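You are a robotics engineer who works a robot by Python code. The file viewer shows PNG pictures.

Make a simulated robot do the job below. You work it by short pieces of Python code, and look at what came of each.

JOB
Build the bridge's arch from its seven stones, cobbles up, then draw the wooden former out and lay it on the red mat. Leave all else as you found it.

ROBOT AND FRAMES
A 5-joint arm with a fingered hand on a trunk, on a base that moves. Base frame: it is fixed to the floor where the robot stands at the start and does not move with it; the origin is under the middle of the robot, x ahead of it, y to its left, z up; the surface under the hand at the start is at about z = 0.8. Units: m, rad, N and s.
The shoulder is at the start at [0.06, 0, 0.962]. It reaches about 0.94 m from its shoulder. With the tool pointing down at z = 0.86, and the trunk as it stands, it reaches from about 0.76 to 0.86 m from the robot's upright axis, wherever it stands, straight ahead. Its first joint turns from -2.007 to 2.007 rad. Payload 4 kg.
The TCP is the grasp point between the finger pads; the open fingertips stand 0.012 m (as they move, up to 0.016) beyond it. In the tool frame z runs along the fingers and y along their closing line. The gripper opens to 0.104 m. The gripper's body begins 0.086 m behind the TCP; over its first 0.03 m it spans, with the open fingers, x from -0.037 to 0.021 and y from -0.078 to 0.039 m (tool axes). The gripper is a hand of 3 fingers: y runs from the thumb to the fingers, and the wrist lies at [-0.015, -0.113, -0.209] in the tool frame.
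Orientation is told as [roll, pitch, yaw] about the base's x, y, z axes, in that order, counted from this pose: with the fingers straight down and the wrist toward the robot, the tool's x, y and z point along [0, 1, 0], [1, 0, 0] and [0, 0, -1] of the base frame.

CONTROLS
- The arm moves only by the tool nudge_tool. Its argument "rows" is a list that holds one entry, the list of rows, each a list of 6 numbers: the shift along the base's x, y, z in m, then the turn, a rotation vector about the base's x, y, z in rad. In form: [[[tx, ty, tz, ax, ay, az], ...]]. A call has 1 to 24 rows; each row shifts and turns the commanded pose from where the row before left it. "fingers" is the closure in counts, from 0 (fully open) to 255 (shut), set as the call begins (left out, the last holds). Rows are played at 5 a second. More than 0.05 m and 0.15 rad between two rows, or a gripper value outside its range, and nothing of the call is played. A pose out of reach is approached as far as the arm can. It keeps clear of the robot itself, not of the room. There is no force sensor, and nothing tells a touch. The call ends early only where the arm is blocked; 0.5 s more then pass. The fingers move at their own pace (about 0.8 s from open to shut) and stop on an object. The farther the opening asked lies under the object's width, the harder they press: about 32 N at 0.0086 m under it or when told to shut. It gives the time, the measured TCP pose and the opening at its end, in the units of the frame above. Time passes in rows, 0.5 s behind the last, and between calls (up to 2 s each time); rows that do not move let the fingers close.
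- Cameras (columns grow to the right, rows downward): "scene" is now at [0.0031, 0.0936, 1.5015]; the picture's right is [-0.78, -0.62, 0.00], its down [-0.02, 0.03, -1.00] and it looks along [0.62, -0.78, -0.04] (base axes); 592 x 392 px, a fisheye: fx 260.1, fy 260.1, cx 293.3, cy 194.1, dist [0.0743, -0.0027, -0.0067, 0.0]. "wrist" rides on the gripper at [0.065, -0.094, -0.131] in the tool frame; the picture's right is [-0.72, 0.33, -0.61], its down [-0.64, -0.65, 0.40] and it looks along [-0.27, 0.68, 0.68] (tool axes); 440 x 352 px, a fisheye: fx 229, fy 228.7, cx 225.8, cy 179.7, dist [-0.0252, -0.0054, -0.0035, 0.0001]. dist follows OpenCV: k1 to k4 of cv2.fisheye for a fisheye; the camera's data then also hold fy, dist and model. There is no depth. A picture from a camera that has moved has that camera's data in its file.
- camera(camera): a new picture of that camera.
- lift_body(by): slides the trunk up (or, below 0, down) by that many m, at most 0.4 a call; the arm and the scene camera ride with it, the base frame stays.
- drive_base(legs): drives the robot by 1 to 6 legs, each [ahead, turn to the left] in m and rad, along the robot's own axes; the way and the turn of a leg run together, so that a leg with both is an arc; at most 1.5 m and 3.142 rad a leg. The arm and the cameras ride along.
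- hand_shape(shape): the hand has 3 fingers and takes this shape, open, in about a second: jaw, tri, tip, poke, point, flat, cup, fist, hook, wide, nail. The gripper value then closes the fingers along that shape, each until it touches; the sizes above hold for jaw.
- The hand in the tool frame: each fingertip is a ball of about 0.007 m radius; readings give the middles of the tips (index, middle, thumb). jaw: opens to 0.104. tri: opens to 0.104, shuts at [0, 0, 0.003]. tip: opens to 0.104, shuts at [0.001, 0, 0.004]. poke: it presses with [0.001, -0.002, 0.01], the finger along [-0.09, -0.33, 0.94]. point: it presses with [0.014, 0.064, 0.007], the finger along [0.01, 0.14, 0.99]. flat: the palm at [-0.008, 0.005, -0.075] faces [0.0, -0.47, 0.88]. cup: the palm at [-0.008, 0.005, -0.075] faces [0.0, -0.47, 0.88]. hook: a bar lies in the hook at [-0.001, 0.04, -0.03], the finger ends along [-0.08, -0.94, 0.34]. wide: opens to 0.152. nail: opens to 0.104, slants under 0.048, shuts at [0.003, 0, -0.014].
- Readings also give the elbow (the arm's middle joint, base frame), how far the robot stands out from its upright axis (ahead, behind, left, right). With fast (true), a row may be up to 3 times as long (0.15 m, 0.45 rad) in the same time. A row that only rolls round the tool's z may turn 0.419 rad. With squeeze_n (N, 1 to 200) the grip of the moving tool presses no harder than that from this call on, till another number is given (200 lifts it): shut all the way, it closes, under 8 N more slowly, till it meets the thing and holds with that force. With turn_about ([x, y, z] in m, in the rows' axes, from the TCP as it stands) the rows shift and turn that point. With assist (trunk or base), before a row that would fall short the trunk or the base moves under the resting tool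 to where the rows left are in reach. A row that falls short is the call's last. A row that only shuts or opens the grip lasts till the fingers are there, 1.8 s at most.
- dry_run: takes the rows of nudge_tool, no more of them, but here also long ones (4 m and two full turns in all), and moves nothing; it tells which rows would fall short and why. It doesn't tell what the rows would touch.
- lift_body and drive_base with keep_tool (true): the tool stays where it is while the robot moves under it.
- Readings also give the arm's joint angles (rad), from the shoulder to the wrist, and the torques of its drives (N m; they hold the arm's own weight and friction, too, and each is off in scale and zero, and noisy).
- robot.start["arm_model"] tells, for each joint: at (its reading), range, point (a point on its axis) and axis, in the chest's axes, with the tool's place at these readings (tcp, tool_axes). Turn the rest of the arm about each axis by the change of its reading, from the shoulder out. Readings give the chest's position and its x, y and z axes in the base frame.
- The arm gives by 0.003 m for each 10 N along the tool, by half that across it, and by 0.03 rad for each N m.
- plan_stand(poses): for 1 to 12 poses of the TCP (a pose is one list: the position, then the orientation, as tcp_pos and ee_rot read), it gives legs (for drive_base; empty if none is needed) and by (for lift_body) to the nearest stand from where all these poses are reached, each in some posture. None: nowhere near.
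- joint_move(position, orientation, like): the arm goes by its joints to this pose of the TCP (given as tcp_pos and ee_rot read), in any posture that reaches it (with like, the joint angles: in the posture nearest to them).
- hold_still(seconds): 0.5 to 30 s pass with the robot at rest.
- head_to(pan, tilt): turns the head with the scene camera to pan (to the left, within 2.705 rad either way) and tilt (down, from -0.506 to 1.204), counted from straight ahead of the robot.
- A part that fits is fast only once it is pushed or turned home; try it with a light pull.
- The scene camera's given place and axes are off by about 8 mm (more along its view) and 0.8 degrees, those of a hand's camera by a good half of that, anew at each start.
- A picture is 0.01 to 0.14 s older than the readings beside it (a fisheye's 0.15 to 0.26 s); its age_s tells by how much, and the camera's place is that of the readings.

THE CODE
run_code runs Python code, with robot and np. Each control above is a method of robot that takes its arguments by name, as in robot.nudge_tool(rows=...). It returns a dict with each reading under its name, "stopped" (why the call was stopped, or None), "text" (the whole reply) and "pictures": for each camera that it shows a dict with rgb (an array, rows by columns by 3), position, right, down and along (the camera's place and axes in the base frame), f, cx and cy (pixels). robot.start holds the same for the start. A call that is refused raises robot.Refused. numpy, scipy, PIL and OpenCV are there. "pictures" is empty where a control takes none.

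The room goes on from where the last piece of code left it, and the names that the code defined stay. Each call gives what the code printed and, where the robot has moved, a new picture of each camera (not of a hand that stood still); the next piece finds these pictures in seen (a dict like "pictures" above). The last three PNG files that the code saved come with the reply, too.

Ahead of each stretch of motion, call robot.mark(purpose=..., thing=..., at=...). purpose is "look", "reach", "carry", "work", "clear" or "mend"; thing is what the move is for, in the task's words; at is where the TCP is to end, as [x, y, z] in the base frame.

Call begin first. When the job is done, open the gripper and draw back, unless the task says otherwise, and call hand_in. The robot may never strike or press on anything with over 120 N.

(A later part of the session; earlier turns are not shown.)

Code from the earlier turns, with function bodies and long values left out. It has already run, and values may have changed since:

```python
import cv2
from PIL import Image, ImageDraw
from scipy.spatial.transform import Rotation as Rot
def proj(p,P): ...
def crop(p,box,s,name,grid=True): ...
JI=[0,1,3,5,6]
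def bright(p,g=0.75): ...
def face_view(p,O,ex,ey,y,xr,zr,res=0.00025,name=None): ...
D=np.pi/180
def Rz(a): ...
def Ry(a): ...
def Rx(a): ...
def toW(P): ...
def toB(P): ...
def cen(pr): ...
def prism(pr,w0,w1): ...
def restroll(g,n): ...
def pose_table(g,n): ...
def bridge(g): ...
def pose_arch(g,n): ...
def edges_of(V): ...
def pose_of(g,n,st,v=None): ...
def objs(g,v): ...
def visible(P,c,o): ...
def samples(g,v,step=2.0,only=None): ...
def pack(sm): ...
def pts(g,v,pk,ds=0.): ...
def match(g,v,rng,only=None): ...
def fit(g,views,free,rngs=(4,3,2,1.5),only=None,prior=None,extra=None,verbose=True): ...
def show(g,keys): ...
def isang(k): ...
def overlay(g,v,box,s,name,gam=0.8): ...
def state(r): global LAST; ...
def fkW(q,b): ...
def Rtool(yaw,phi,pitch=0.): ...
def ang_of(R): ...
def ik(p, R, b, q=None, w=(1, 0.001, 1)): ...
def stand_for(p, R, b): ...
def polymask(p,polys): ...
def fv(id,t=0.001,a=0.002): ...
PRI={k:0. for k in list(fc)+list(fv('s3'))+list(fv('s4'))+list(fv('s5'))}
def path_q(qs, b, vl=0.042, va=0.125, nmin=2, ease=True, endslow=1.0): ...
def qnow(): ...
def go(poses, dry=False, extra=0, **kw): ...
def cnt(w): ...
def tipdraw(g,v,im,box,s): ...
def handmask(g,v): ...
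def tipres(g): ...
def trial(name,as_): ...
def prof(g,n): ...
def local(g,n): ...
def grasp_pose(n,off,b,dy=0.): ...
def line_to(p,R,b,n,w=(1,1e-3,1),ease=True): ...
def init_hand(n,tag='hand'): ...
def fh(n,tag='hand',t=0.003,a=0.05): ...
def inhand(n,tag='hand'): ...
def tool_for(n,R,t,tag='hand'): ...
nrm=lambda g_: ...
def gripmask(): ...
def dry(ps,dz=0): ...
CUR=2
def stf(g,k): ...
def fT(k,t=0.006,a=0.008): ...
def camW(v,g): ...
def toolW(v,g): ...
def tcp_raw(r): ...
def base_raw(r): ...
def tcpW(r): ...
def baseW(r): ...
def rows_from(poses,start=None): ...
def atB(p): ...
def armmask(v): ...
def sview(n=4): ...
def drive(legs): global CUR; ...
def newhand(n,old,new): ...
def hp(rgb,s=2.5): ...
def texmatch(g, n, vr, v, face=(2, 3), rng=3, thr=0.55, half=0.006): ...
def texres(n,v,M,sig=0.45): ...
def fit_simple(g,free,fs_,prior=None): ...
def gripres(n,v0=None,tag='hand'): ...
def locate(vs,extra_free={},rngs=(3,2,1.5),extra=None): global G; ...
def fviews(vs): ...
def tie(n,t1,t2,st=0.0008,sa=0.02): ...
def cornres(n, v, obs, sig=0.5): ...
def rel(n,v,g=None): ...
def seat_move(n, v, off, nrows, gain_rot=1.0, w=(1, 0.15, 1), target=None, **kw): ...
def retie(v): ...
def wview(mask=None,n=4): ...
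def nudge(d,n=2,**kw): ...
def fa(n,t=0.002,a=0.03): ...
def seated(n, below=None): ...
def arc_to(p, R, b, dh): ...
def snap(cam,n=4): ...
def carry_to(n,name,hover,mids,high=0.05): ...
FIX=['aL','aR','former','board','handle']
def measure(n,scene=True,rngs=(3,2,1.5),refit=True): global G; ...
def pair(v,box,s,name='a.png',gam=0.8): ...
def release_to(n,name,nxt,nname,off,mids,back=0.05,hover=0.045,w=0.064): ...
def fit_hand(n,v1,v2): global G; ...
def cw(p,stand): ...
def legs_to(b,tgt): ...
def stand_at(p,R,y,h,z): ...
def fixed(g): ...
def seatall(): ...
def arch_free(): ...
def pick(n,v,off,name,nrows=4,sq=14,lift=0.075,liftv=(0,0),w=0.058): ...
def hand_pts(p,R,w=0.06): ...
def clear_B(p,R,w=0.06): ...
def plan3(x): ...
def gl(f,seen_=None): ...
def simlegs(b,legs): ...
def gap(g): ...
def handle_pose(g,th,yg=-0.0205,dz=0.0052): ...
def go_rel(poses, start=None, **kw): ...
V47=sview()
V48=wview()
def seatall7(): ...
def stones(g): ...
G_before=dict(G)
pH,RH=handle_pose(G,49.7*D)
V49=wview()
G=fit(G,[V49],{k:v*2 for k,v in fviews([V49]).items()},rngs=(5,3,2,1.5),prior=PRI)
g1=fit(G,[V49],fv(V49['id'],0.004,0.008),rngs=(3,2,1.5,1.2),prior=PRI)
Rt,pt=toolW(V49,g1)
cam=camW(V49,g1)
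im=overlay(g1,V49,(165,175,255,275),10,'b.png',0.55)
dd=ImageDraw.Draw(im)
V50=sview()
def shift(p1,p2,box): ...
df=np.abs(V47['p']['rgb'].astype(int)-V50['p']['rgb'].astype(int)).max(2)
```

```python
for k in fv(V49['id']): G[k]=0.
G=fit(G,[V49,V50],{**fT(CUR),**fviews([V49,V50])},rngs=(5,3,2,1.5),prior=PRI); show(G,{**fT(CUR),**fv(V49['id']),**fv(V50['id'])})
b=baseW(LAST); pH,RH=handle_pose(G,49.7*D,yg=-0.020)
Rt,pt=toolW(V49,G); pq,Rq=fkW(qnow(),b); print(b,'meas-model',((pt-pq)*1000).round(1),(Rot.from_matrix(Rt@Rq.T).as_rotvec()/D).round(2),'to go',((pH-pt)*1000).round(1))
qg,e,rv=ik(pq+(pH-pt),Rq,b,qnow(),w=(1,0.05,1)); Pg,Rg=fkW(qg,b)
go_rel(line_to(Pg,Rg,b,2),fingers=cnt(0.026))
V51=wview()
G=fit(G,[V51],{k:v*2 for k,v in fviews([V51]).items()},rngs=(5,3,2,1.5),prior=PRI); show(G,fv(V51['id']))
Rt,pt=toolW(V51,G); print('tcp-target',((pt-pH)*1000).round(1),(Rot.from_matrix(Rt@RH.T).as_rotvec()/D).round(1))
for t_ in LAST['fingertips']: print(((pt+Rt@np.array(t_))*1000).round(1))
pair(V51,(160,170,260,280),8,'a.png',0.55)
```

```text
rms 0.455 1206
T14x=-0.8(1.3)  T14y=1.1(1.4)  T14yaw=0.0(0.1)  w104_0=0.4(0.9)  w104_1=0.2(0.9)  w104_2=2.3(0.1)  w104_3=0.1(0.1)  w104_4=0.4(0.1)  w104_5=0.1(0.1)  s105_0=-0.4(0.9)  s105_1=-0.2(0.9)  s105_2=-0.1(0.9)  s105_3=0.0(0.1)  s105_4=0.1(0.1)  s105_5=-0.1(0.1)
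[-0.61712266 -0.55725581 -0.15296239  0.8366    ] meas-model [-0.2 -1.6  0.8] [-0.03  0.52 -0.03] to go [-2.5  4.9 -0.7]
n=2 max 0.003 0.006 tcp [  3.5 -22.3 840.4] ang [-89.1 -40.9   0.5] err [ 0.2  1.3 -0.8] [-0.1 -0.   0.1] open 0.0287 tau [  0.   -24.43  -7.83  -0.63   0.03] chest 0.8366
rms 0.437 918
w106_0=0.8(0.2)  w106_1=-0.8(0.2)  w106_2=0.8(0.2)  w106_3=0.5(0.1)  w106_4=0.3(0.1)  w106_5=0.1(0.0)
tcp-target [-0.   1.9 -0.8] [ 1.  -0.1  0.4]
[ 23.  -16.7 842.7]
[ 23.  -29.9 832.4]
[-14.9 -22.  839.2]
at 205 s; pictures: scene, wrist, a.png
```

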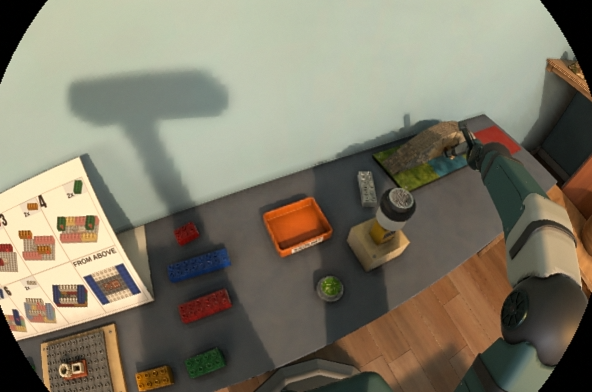

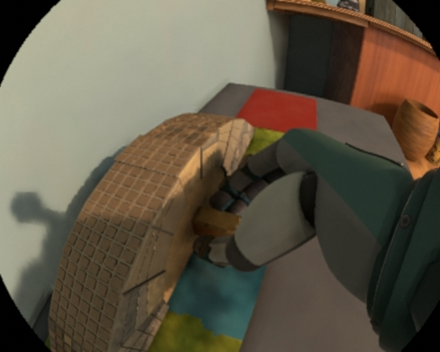

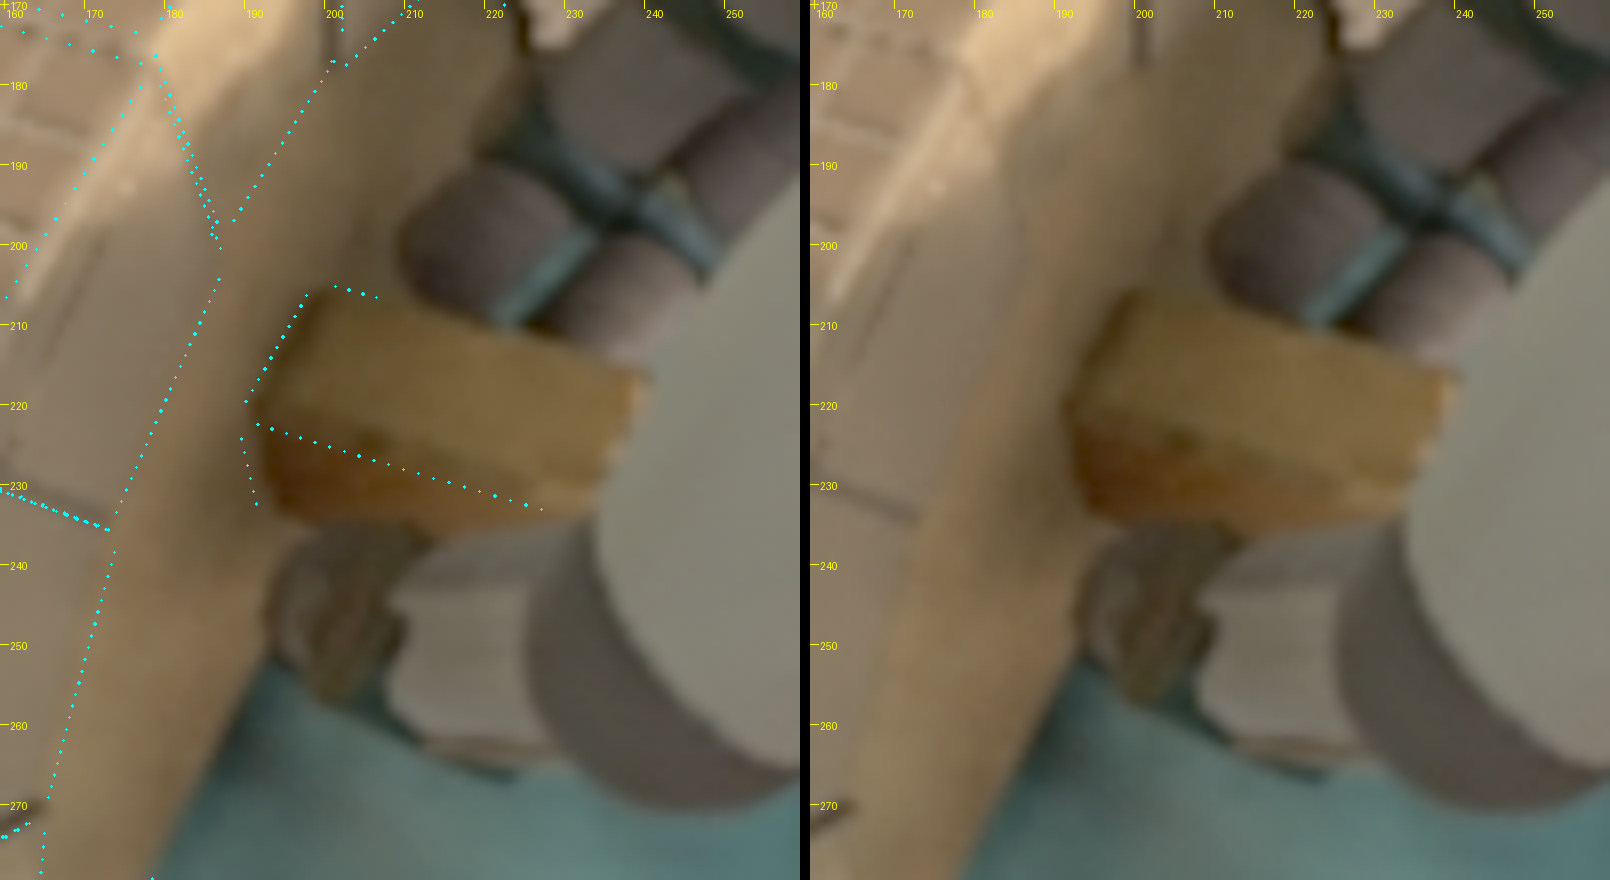

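```python
r=state(robot.nudge_tool(rows=[[[0.]*6]*3],fingers=255,squeeze_n=24)); print(r['opening'],r['fingertips'],np.array(r['joint torques'])[JI],tcpW(r)[0])
V52=wview()
STO=list('ACBKDEF')
G=fit(G,[V52],{k:v*2 for k,v in fviews([V52]).items()},rngs=(4,3,2,1.5),prior=PRI,only=['aL','aR','board']+STO); show(G,fv(V52['id']))
Rt,pt=toolW(V52,G); print('tcp-target',((pt-pH)*1000).round(1),(Rot.from_matrix(Rt@RH.T).as_rotvec()/D).round(1))
big=Image.new('RGB',(1610,1000))
big.paste(crop(bright(V51['p'],0.55),(100,100,260,300),5,'a.png'),(0,0)); big.paste(crop(bright(V52['p'],0.55),(100,100,260,300),5,'a.png'),(810,0)); big.save('a.png')
for box in [(60,200,140,320),(110,130,180,200),(150,235,190,300),(192,205,235,232),(240,90,310,125),(170,300,230,345)]: print(box,shift(V51['p'],V52['p'],box))
```

```text
0.0183 [[0.0071, 0.0132, 0.0036], [-0.0102, 0.0132, 0.0025], [0.0009, -0.0151, 0.001]] [  0.06 -26.04  -7.84  -0.76   0.03] [ 0.00370197 -0.02269835  0.8401    ]
rms 0.442 882
w107_0=0.8(0.1)  w107_1=0.5(0.2)  w107_2=0.6(0.2)  w107_3=0.5(0.1)  w107_4=0.3(0.1)  w107_5=0.1(0.0)
tcp-target [ 0.1  2.6 -1.5] [ 0.9 -0.1  0.4]
(60, 200, 140, 320) (array([0.25, 0.25], dtype=float32), 0.974)
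(110, 130, 180, 200) (array([ 0.54, -0.25], dtype=float32), 0.965)
(150, 235, 190, 300) (array([1.31, 0.15], dtype=float32), 0.966)
(192, 205, 235, 232) (array([2.77, 0.11], dtype=float32), 0.942)
(240, 90, 310, 125) (array([ 0.39, -0.37], dtype=float32), 0.989)
(170, 300, 230, 345) (array([0.57, 0.04], dtype=float32), 0.998)
at 206 s; pictures: scene, wrist, a.png
```

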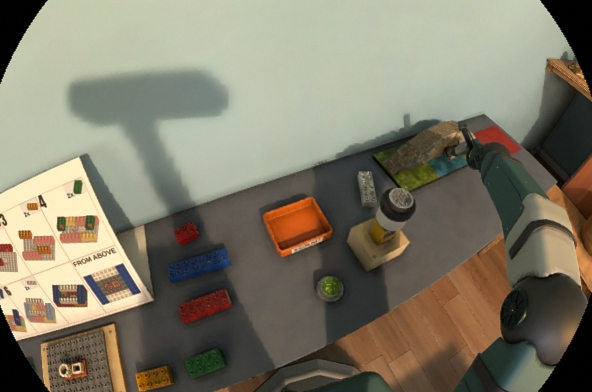

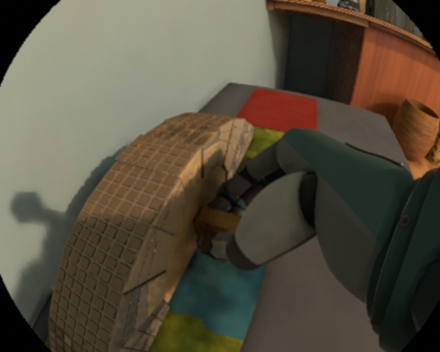

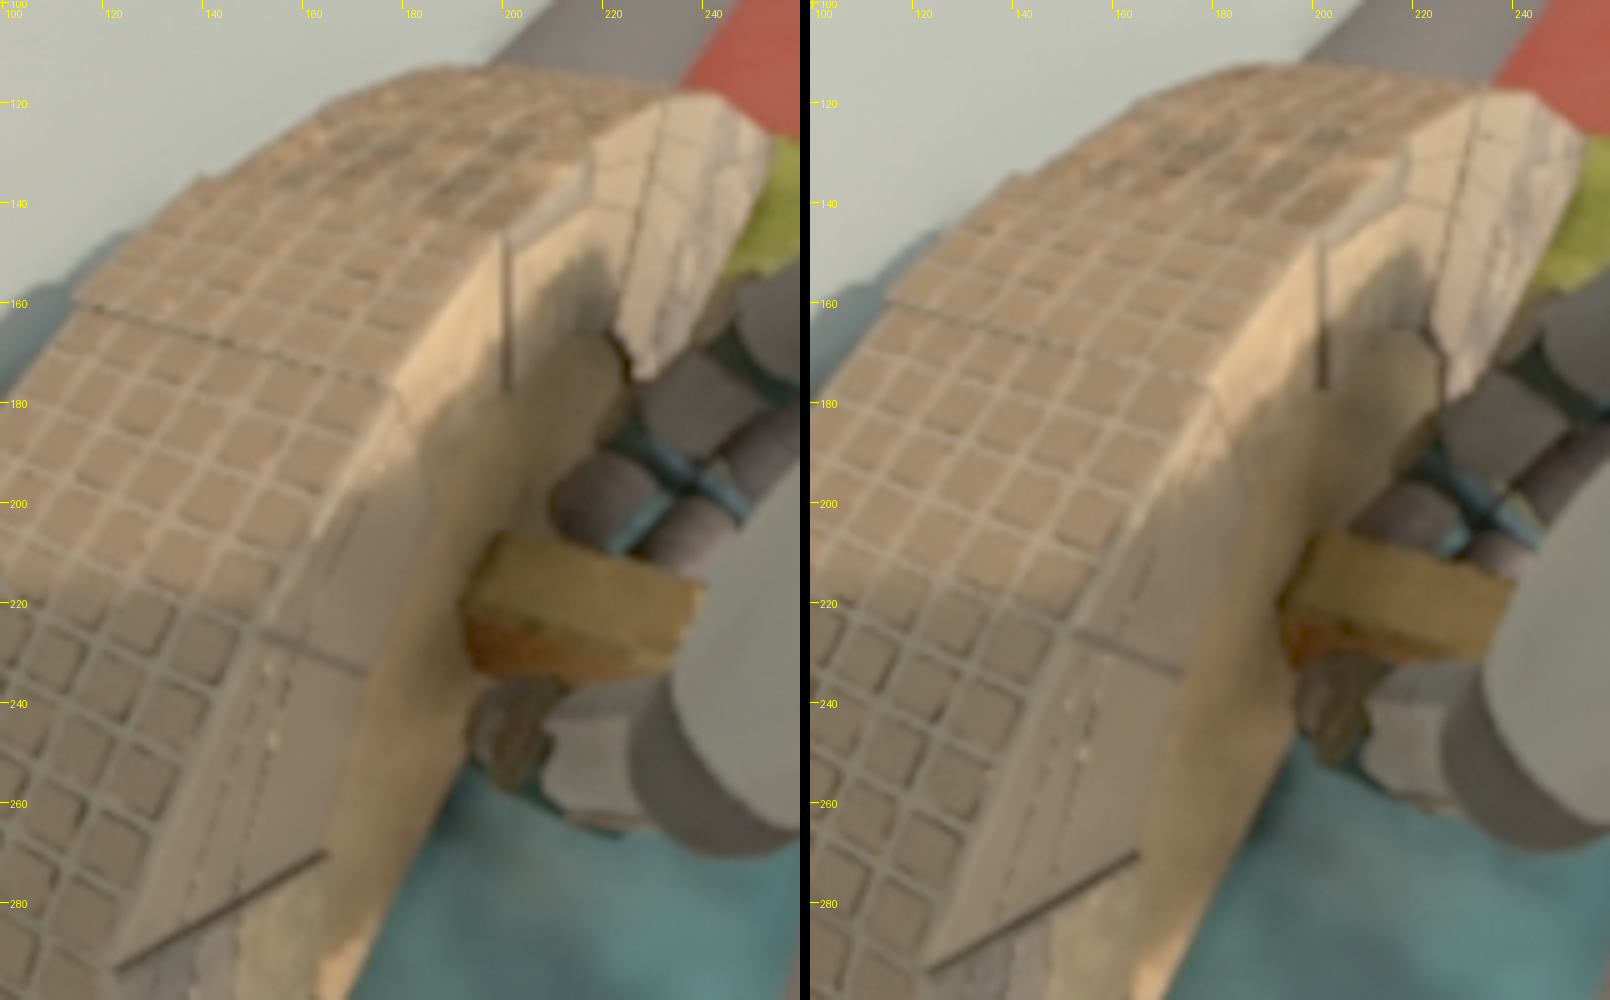

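```python
from scipy.optimize import brentq
b=baseW(LAST); qG=qnow(); PG,RG=fkW(qG,b); Rt,pt=toolW(V52,G); OFFM=PG-pt; print('model-meas',OFFM*1000)
Rb_,tb_=bridge(G); FC0=tb_+Rb_@np.array([G['fx'],G['fy']-0.001,0])+OFFM   # former's foot centre, in model terms
def pull_pose(s,dz=-0.001,dx=0.,b_=None):
    b_=b if b_ is None else b_
    piv=FC0+Rb_@np.array([0,np.clip((s-0.0025)/2,0,0.0215),0])
    def T(al): return piv+Rz(al)@(PG-piv)+Rb_@np.array([dx,-s,dz]),Rz(al)@RG
    def f(al):
        P,Q=T(al); q,e,rv=ik(P,Q,b_,qG,w=(1,1,1)); return (Q@rv)[2]
    al=brentq(f,-0.3,0.3,xtol=1e-6); P,Q=T(al); q,e,rv=ik(P,Q,b_,qG,w=(1,1,1)); return fkW(q,b_),al,q
for s_ in (0,0.01,0.02,0.03,0.045,0.06):
    (P,Q),al,q=pull_pose(s_); print(s_,round(al/D,2),((P-PG)*1000).round(2),q[JI].round(3))
def check(v,ref=None):
    global G
    g=fit(G,[v],{k:x*2 for k,x in fviews([v]).items()},rngs=(5,3,2,1.5),prior=PRI,only=['aL','aR','board','A','F'],verbose=False)
    g=fit(g,[v],{k:x*2 for k,x in fviews([v]).items()},rngs=(2,1.5),prior=PRI,only=['aL','aR','board']+STO,verbose=False)
    for k in fv(v['id']): G[k]=g[k]
    Rt,pt=toolW(v,G); R0_,p0_=toolW(V52,G); print('tool moved',(Rb_.T@(pt-p0_)*1000).round(1),(Rot.from_matrix(Rt@R0_.T).as_rotvec()/D).round(2))
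    fr={k+'a1':0.003 for k in STO}; g=fit(G,[v],fr,rngs=(3,2,1.5),only=STO,verbose=False); print('stones dy',{k:round((g[k+'a1']-G[k+'a1'])*1000,1) for k in STO})
robot.mark(purpose="work", thing="wooden former", at=atB(pull_pose(0.06)[0][0]))
PS=[pull_pose(0.001,-0.0008)[0],pull_pose(0.0035)[0],pull_pose(0.0065)[0],pull_pose(0.009)[0]]
r=go_rel(PS,start=(PG,RG)); CMD=PS[-1]; print(r['fingertips'])
V53=wview(); V53['noformer']=True; check(V53)
big=Image.new('RGB',(1610,1000))
big.paste(overlay(G,V53,(90,100,250,300),5,'a.png',0.55),(0,0)); big.paste(crop(bright(V53['p'],0.55),(90,100,250,300),5,'a.png'),(810,0)); big.save('a.png')
```

```text
model-meas [-0.22335805 -1.1338444  -1.09332097]
0 0.0 [ 0.  0. -1.] [-0.874  0.71   1.202  0.303  0.955]
0.01 -0.54 [ -0.33 -10.    -1.  ] [-0.865  0.686  1.244  0.286  0.955]
0.02 -1.09 [ -0.76 -20.    -1.  ] [-0.855  0.662  1.284  0.269  0.955]
0.03 -1.64 [ -1.28 -29.99  -1.  ] [-0.845  0.639  1.322  0.254  0.955]
0.045 -2.47 [ -2.26 -44.96  -1.  ] [-0.831  0.606  1.378  0.231  0.955]
0.06 -3.34 [ -3.08 -59.92  -1.  ] [-0.816  0.575  1.429  0.211  0.955]
n=4 max 0.003 0.003 tcp [  2.8 -33.  840. ] ang [-89.6 -40.8   0.8] err [ 0.2 -0.3  1.5] [ 0.1 -0.1 -0.2] open 0.0161 tau [  0.04 -23.    -6.88  -0.39  -0.09] chest 0.8366
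[[0.0074, 0.0125, 0.0029], [-0.0102, 0.0132, 0.0025], [0.0007, -0.0153, 0.0018]]
tool moved [-0.1 -8.5 -0.1] [-0.29  0.06 -0.63]
stones dy {'A': np.float64(0.1), 'C': np.float64(-0.2), 'B': np.float64(-0.2), 'K': np.float64(-0.3), 'D': np.float64(-0.1), 'E': np.float64(0.1), 'F': np.float64(0.2)}
at 207 s; pictures: scene, wrist, a.png
```

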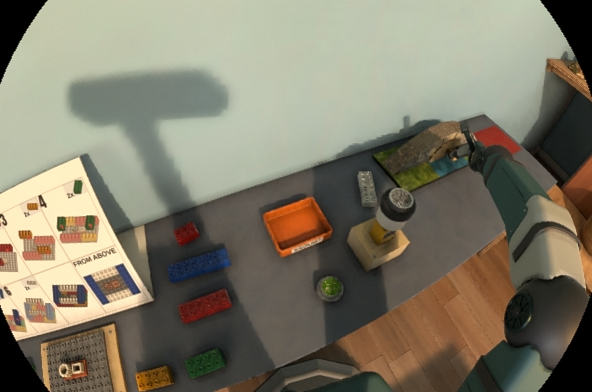

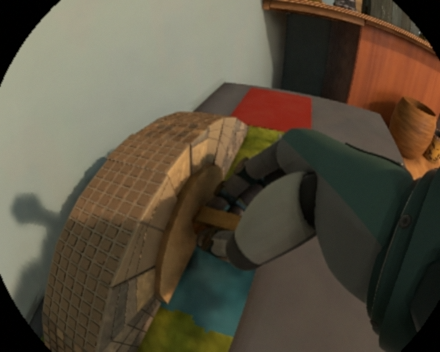

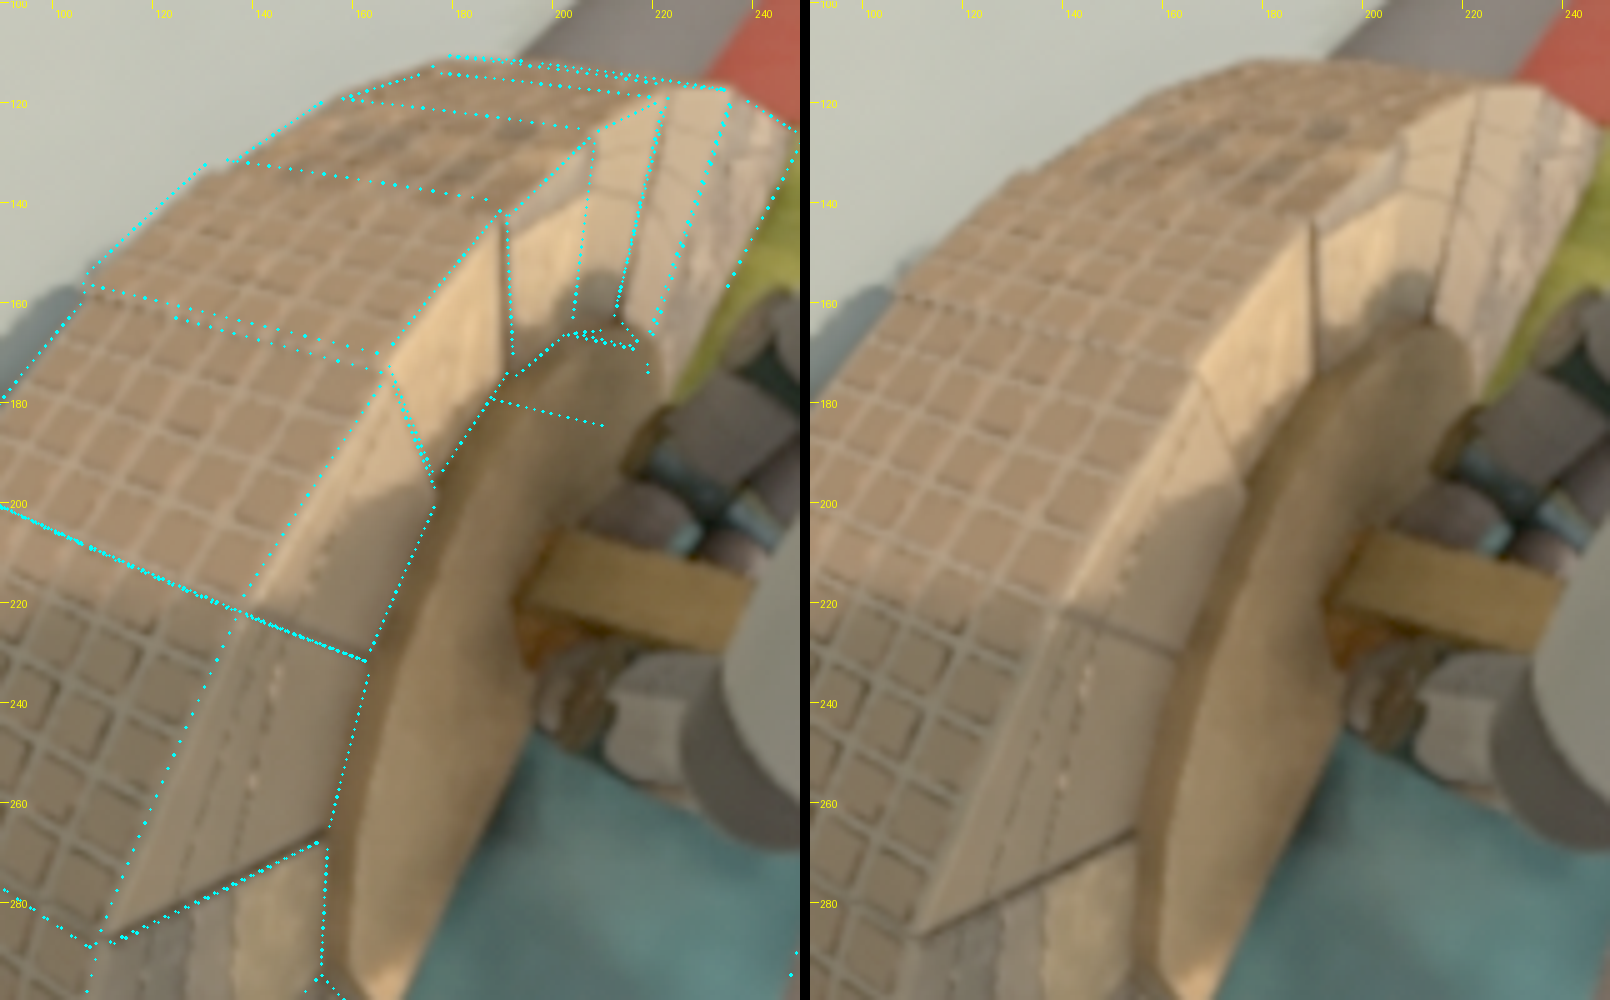

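```python
PS=[pull_pose(s_,-0.0008)[0] for s_ in (0.012,0.0165,0.0215,0.0265,0.030)]
r=go_rel(PS,start=CMD); CMD=PS[-1]; print(r['fingertips'])
V54=wview(); V54['noformer']=True
m_=np.zeros((352,440),np.uint8); cv2.fillPoly(m_,[np.array([(135,300),(128,250),(140,205),(170,160),(205,155),(228,170),(228,230),(175,312)],np.int32)],1); FM=m_>0
V54['mask']=V54['mask']|FM; check(V54)
big=Image.new('RGB',(1610,1000))
big.paste(overlay(G,V54,(70,100,230,300),5,'a.png',0.55),(0,0)); big.paste(crop(bright(V54['p'],0.55),(70,100,230,300),5,'a.png'),(810,0)); big.save('a.png')
```

```text
n=5 max 0.005 0.005 tcp [  1.2 -54.2 839.6] ang [-90.5 -41.    0.9] err [-0.5 -0.5  0.9] [ 0.2 -0.3 -0.1] open 0.0161 tau [  0.29 -22.95  -6.92  -0.46  -0.08] chest 0.8366
[[0.0063, 0.0119, 0.0033], [-0.0102, 0.0132, 0.0025], [0.0007, -0.0153, 0.0018]]
tool moved [ -0.2 -29.8  -2.8] [ 0.23 -0.99 -0.08]
stones dy {'A': np.float64(0.1), 'C': np.float64(0.7), 'B': np.float64(-0.2), 'K': np.float64(-0.3), 'D': np.float64(-1.7), 'E': np.float64(-0.3), 'F': np.float64(-0.0)}
at 209 s; pictures: scene, wrist, a.png
```

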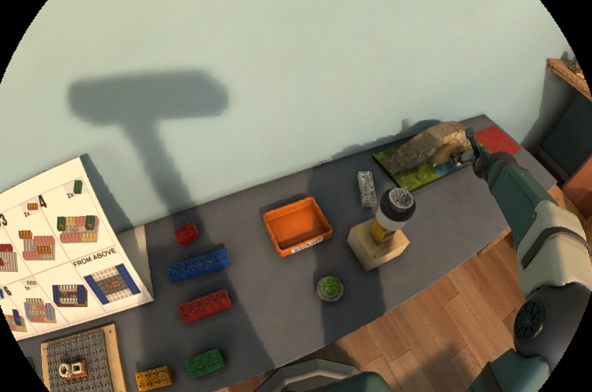

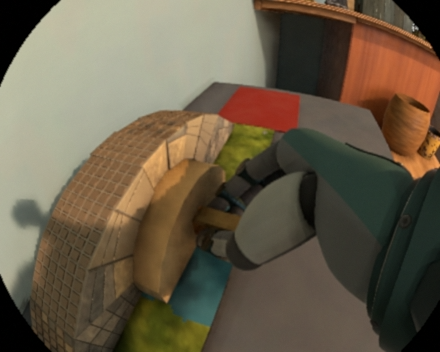

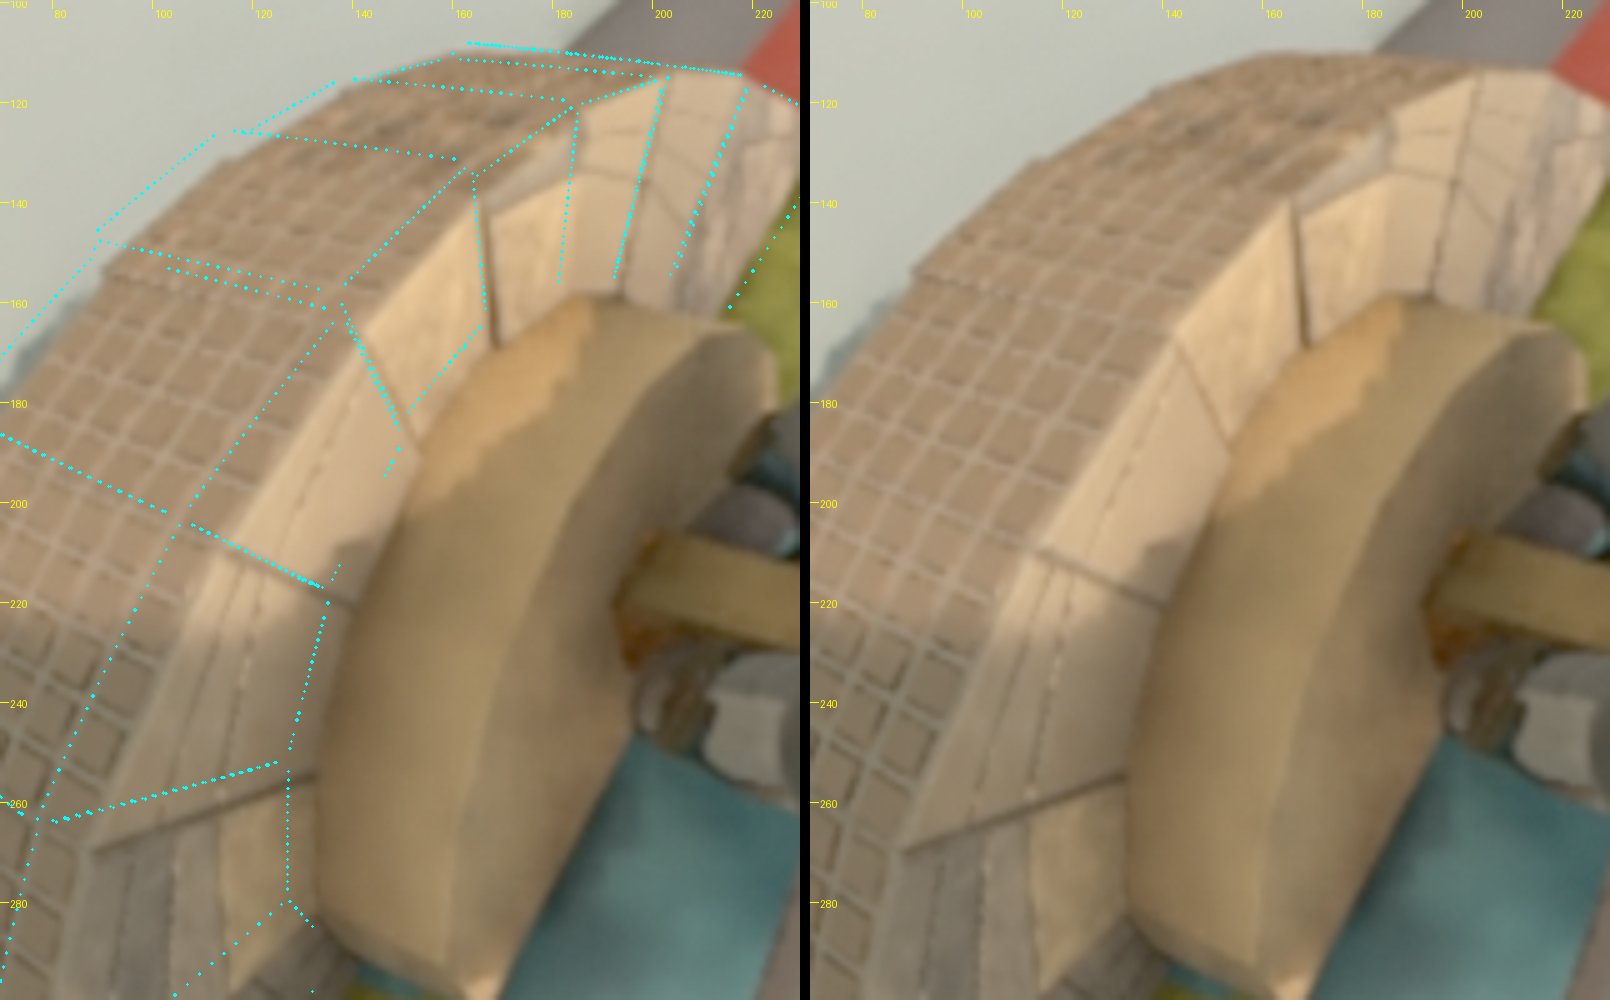

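```python
def check(v,init):
    global G
    g=dict(G)
    for i in range(6): g[v['id']+'_%d'%i]=G[init['id']+'_%d'%i]
    fviews([v]); pr={v['id']+'_%d'%i:G[init['id']+'_%d'%i] for i in range(6)}
    g=fit(g,[v],fv(v['id'],0.002,0.003),rngs=(4,3,2,1.5),prior=pr,only=['aL','aR','board']+STO)
    for k in fv(v['id']): G[k]=g[k]
    show(g,fv(v['id']))
    Rt,pt=toolW(v,G); R0_,p0_=toolW(V52,G); print('tool moved',(Rb_.T@(pt-p0_)*1000).round(1),(Rot.from_matrix(Rt@R0_.T).as_rotvec()/D).round(2))
    fr={k+'a%d'%i:0.002 for k in STO for i in (1,2)}; g=fit(G,[v],fr,rngs=(2,1.5),only=STO,verbose=False); print('stones dy,dz',{k:(float(round((g[k+'a1']-G[k+'a1'])*1000,1)),float(round((g[k+'a2']-G[k+'a2'])*1000,1))) for k in STO})
check(V54,V53)
big=Image.new('RGB',(1650,1040))
big.paste(overlay(G,V54,(25,92,230,352),4,'a.png',0.55),(0,0)); big.paste(crop(bright(V54['p'],0.55),(25,92,230,352),4,'a.png'),(830,0)); big.save('a.png')
```

```text
rms 0.488 785
w109_0=-0.2(0.2)  w109_1=4.8(0.2)  w109_2=1.3(0.2)  w109_3=0.0(0.1)  w109_4=0.1(0.0)  w109_5=-0.1(0.0)
tool moved [ -3.  -28.   -0.7] [-0.22 -0.3  -1.92]
stones dy,dz {'A': (-1.1, 1.8), 'C': (-0.7, -0.2), 'B': (-0.3, -0.1), 'K': (0.2, -1.1), 'D': (-0.2, -1.2), 'E': (-0.1, 0.4), 'F': (0.4, -0.6)}
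at 209 s; pictures: a.png
```

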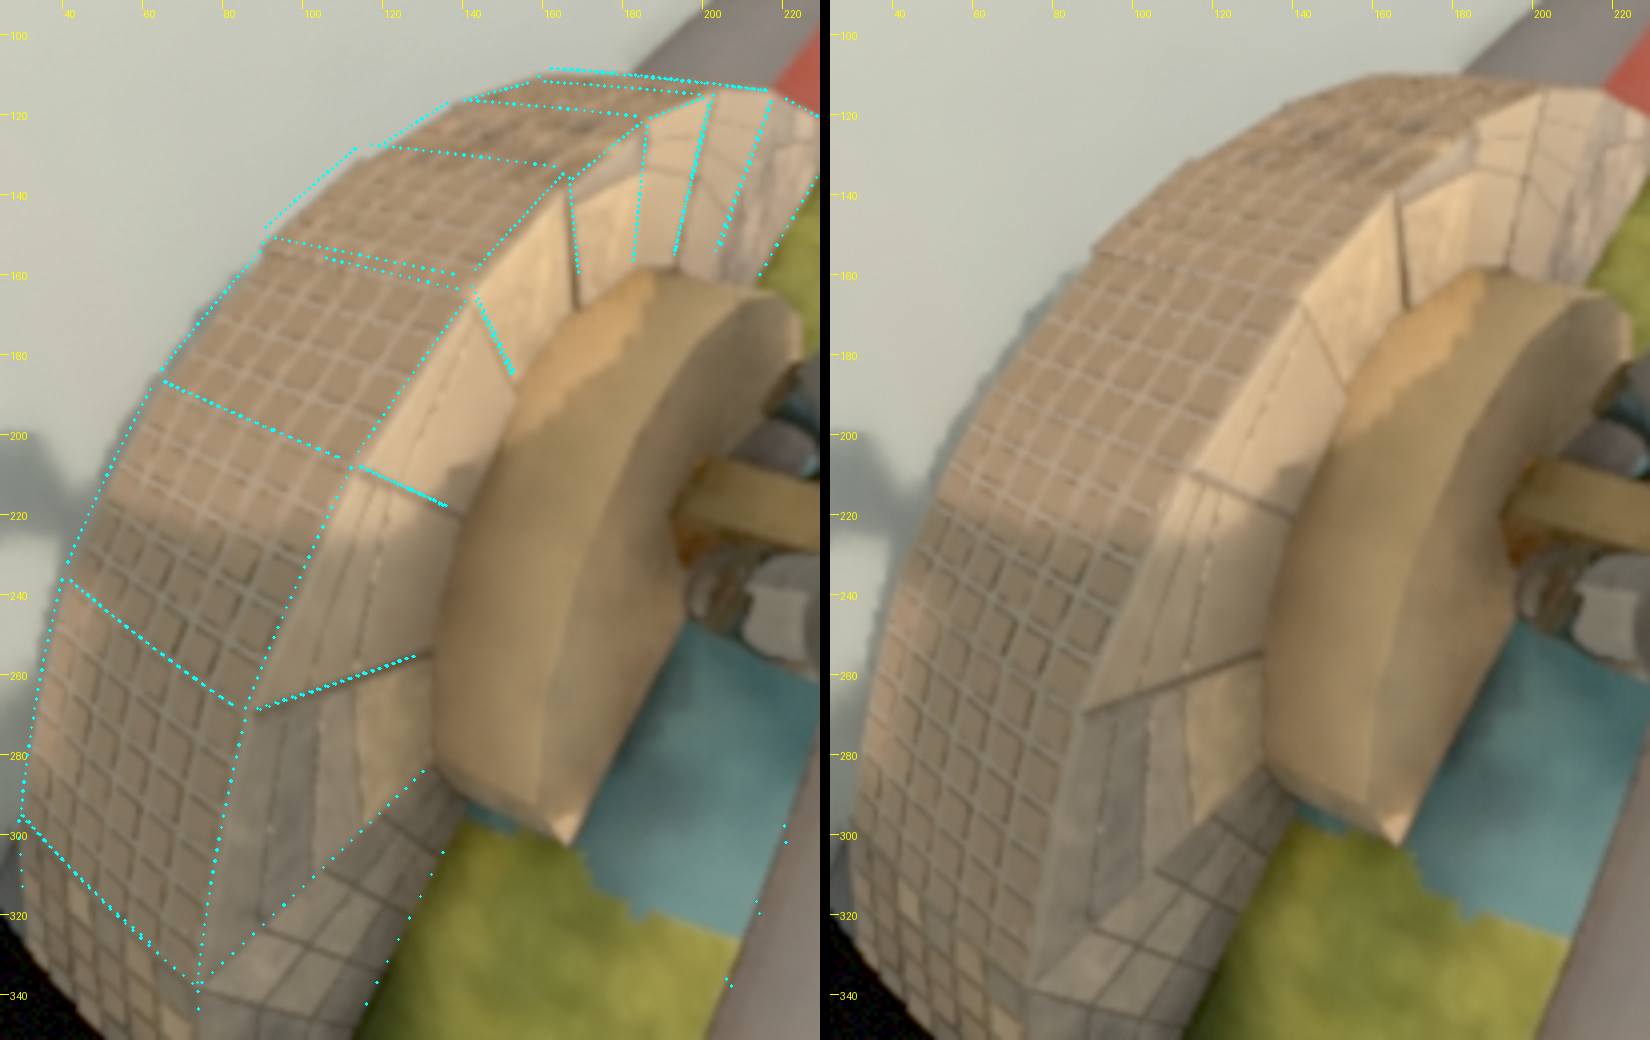

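```python
def refit_arch(vs_,g=None,rngs=(3,3,2,2,1.5),t=0.002,a=0.02):
    g=dict(g or G); fr={}
    for v in vs_: fr.update(fv(v['id'],0.003,0.004) if v['kind']=='wc' else fv(v['id'],0.001,0.002))
    pr={k:g.get(k,0.) for k in fr}
    st={k+'a%d'%i:(t if i<3 else a) for k in STO for i in range(6)}; pr.update({k:G_before[k] for k in st})
    def ex(h):
        o=[seatall7()(h)*0.5]
        return np.concatenate(o)
    return fit(g,vs_,{**fr,**st},rngs=rngs,prior=pr,only=['aL','aR','board']+STO,extra=ex)
g1=refit_arch([V54]); stones(g1); show(g1,fv(V54['id']))
Rt,pt=toolW(V54,g1); R0_,p0_=toolW(V52,G); print('tool moved',(Rb_.T@(pt-p0_)*1000).round(1),(Rot.from_matrix(Rt@R0_.T).as_rotvec()/D).round(2))
big=Image.new('RGB',(1650,1040))
big.paste(overlay(g1,V54,(25,92,230,352),4,'a.png',0.55),(0,0)); big.paste(crop(bright(V54['p'],0.55),(25,92,230,352),4,'a.png'),(830,0)); big.save('a.png')
```

```text
rms 0.402 860
A   0.0  -1.3   0.0  -0.8  -0.2  -0.5
C  -0.5  -0.8   0.6   1.0   0.2   0.7
B  -0.1  -1.2  -0.4   1.6   0.0   1.1
K  -0.8  -2.0   0.1  -0.4  -0.5   0.2
D  -1.6  -1.1  -1.8  -1.0   0.1   0.0
E  -1.4   0.8  -1.4  -0.5  -0.2  -0.2
F  -0.1   0.4  -0.1  -0.4  -0.1  -0.3
w109_0=0.6(0.4)  w109_1=4.7(0.5)  w109_2=1.2(0.4)  w109_3=0.1(0.2)  w109_4=0.2(0.1)  w109_5=-0.1(0.1)
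tool moved [ -2.5 -27.9  -0.9] [-0.13 -0.18 -1.91]
at 209 s; pictures: a.png
```

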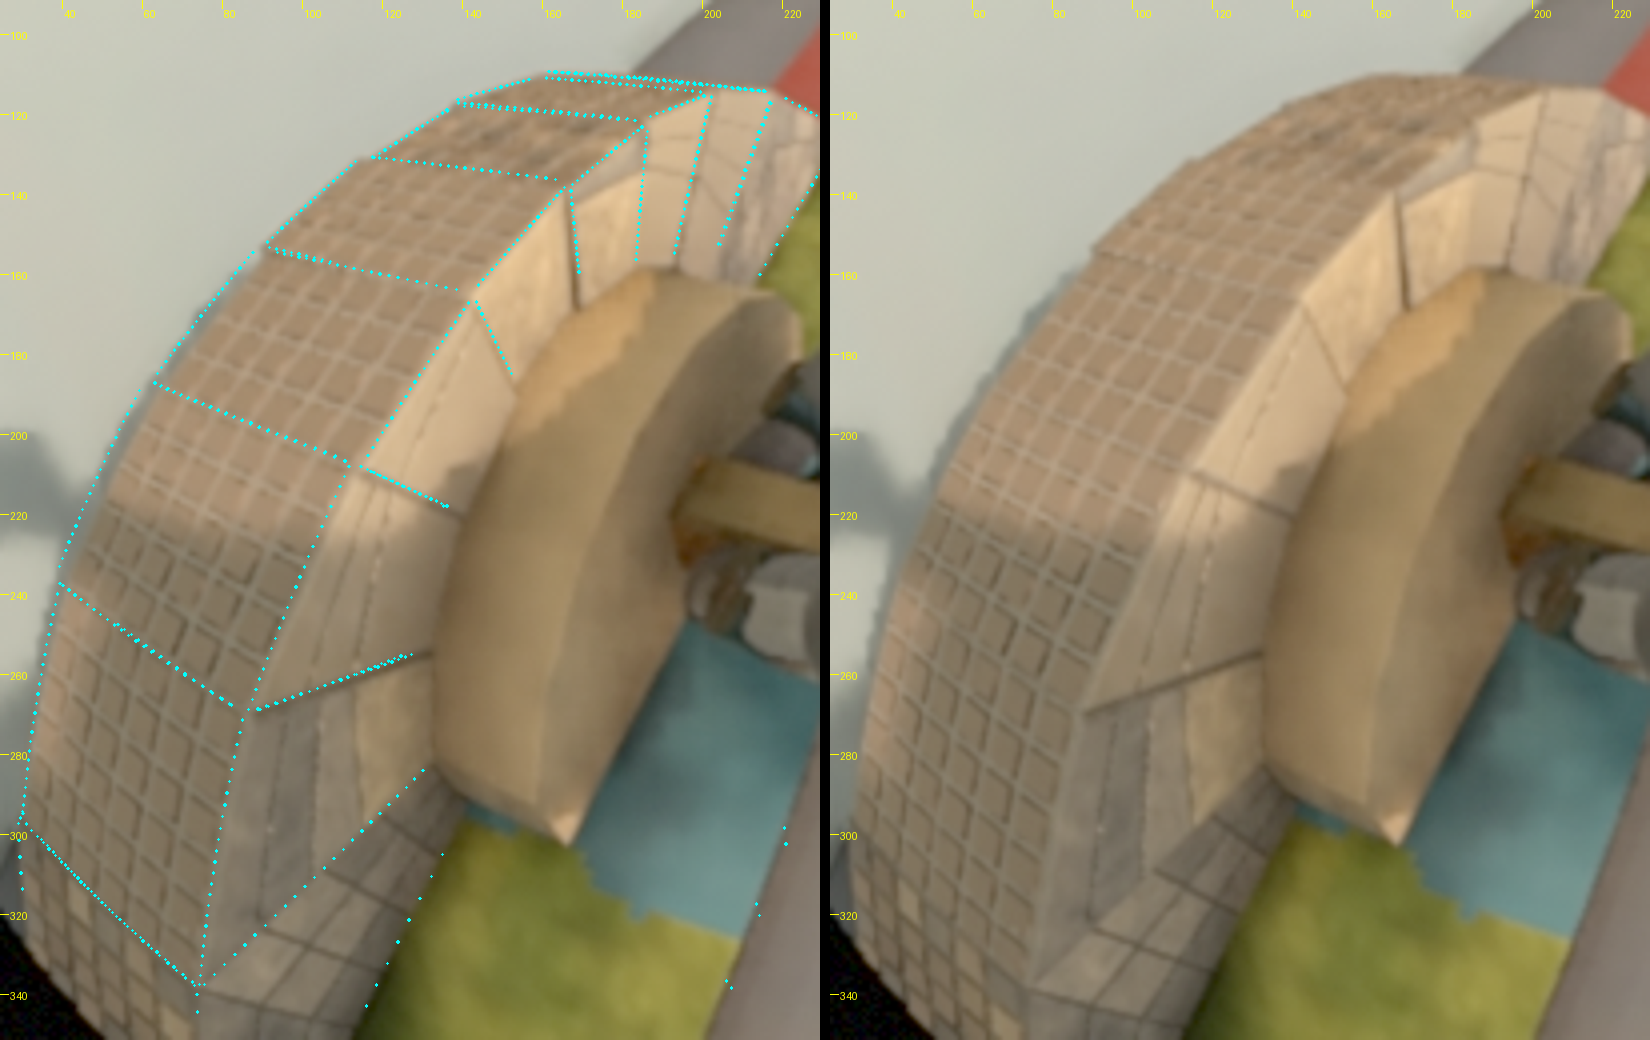

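```python
b=baseW(LAST)
PS=[pull_pose(s_,dz_,dx_)[0] for s_,dz_,dx_ in ((0.033,-0.0008,0.0003),(0.038,-0.0008,0.0006),(0.043,-0.0008,0.0006),(0.048,-0.0008,0.0006),(0.054,-0.0008,0.0006),(0.061,-0.0005,0.0006),(0.069,0.004,0.001),(0.078,0.013,0.002),(0.086,0.023,0.004),(0.090,0.028,0.005))]
robot.mark(purpose="work", thing="wooden former", at=atB(PS[-1][0]))
r=go_rel(PS,start=CMD); CMD=PS[-1]; print(r['fingertips'])
V55=wview(); V55['noformer']=True; V56=sview(); V56['noformer']=True
crop(bright(V55['p'],0.65),(0,60,300,352),4,'a.png'); crop(bright(V56['p'],0.8),(370,100,530,200),9,'b.png')
```

```text
n=10 max 0.013 0.010 tcp [   1.1 -113.7  868.2] ang [-94.5 -40.7   0.5] err [-1.8 -0.3  0.7] [-0.   0.  -0.1] open 0.016 tau [  0.17 -21.99  -8.98  -0.83   0.04] chest 0.8366
[[0.0043, 0.0118, 0.003], [-0.0098, 0.0116, 0.0034], [0.0007, -0.0153, 0.0018]]
at 211 s; pictures: scene, wrist, a.png, b.png
```

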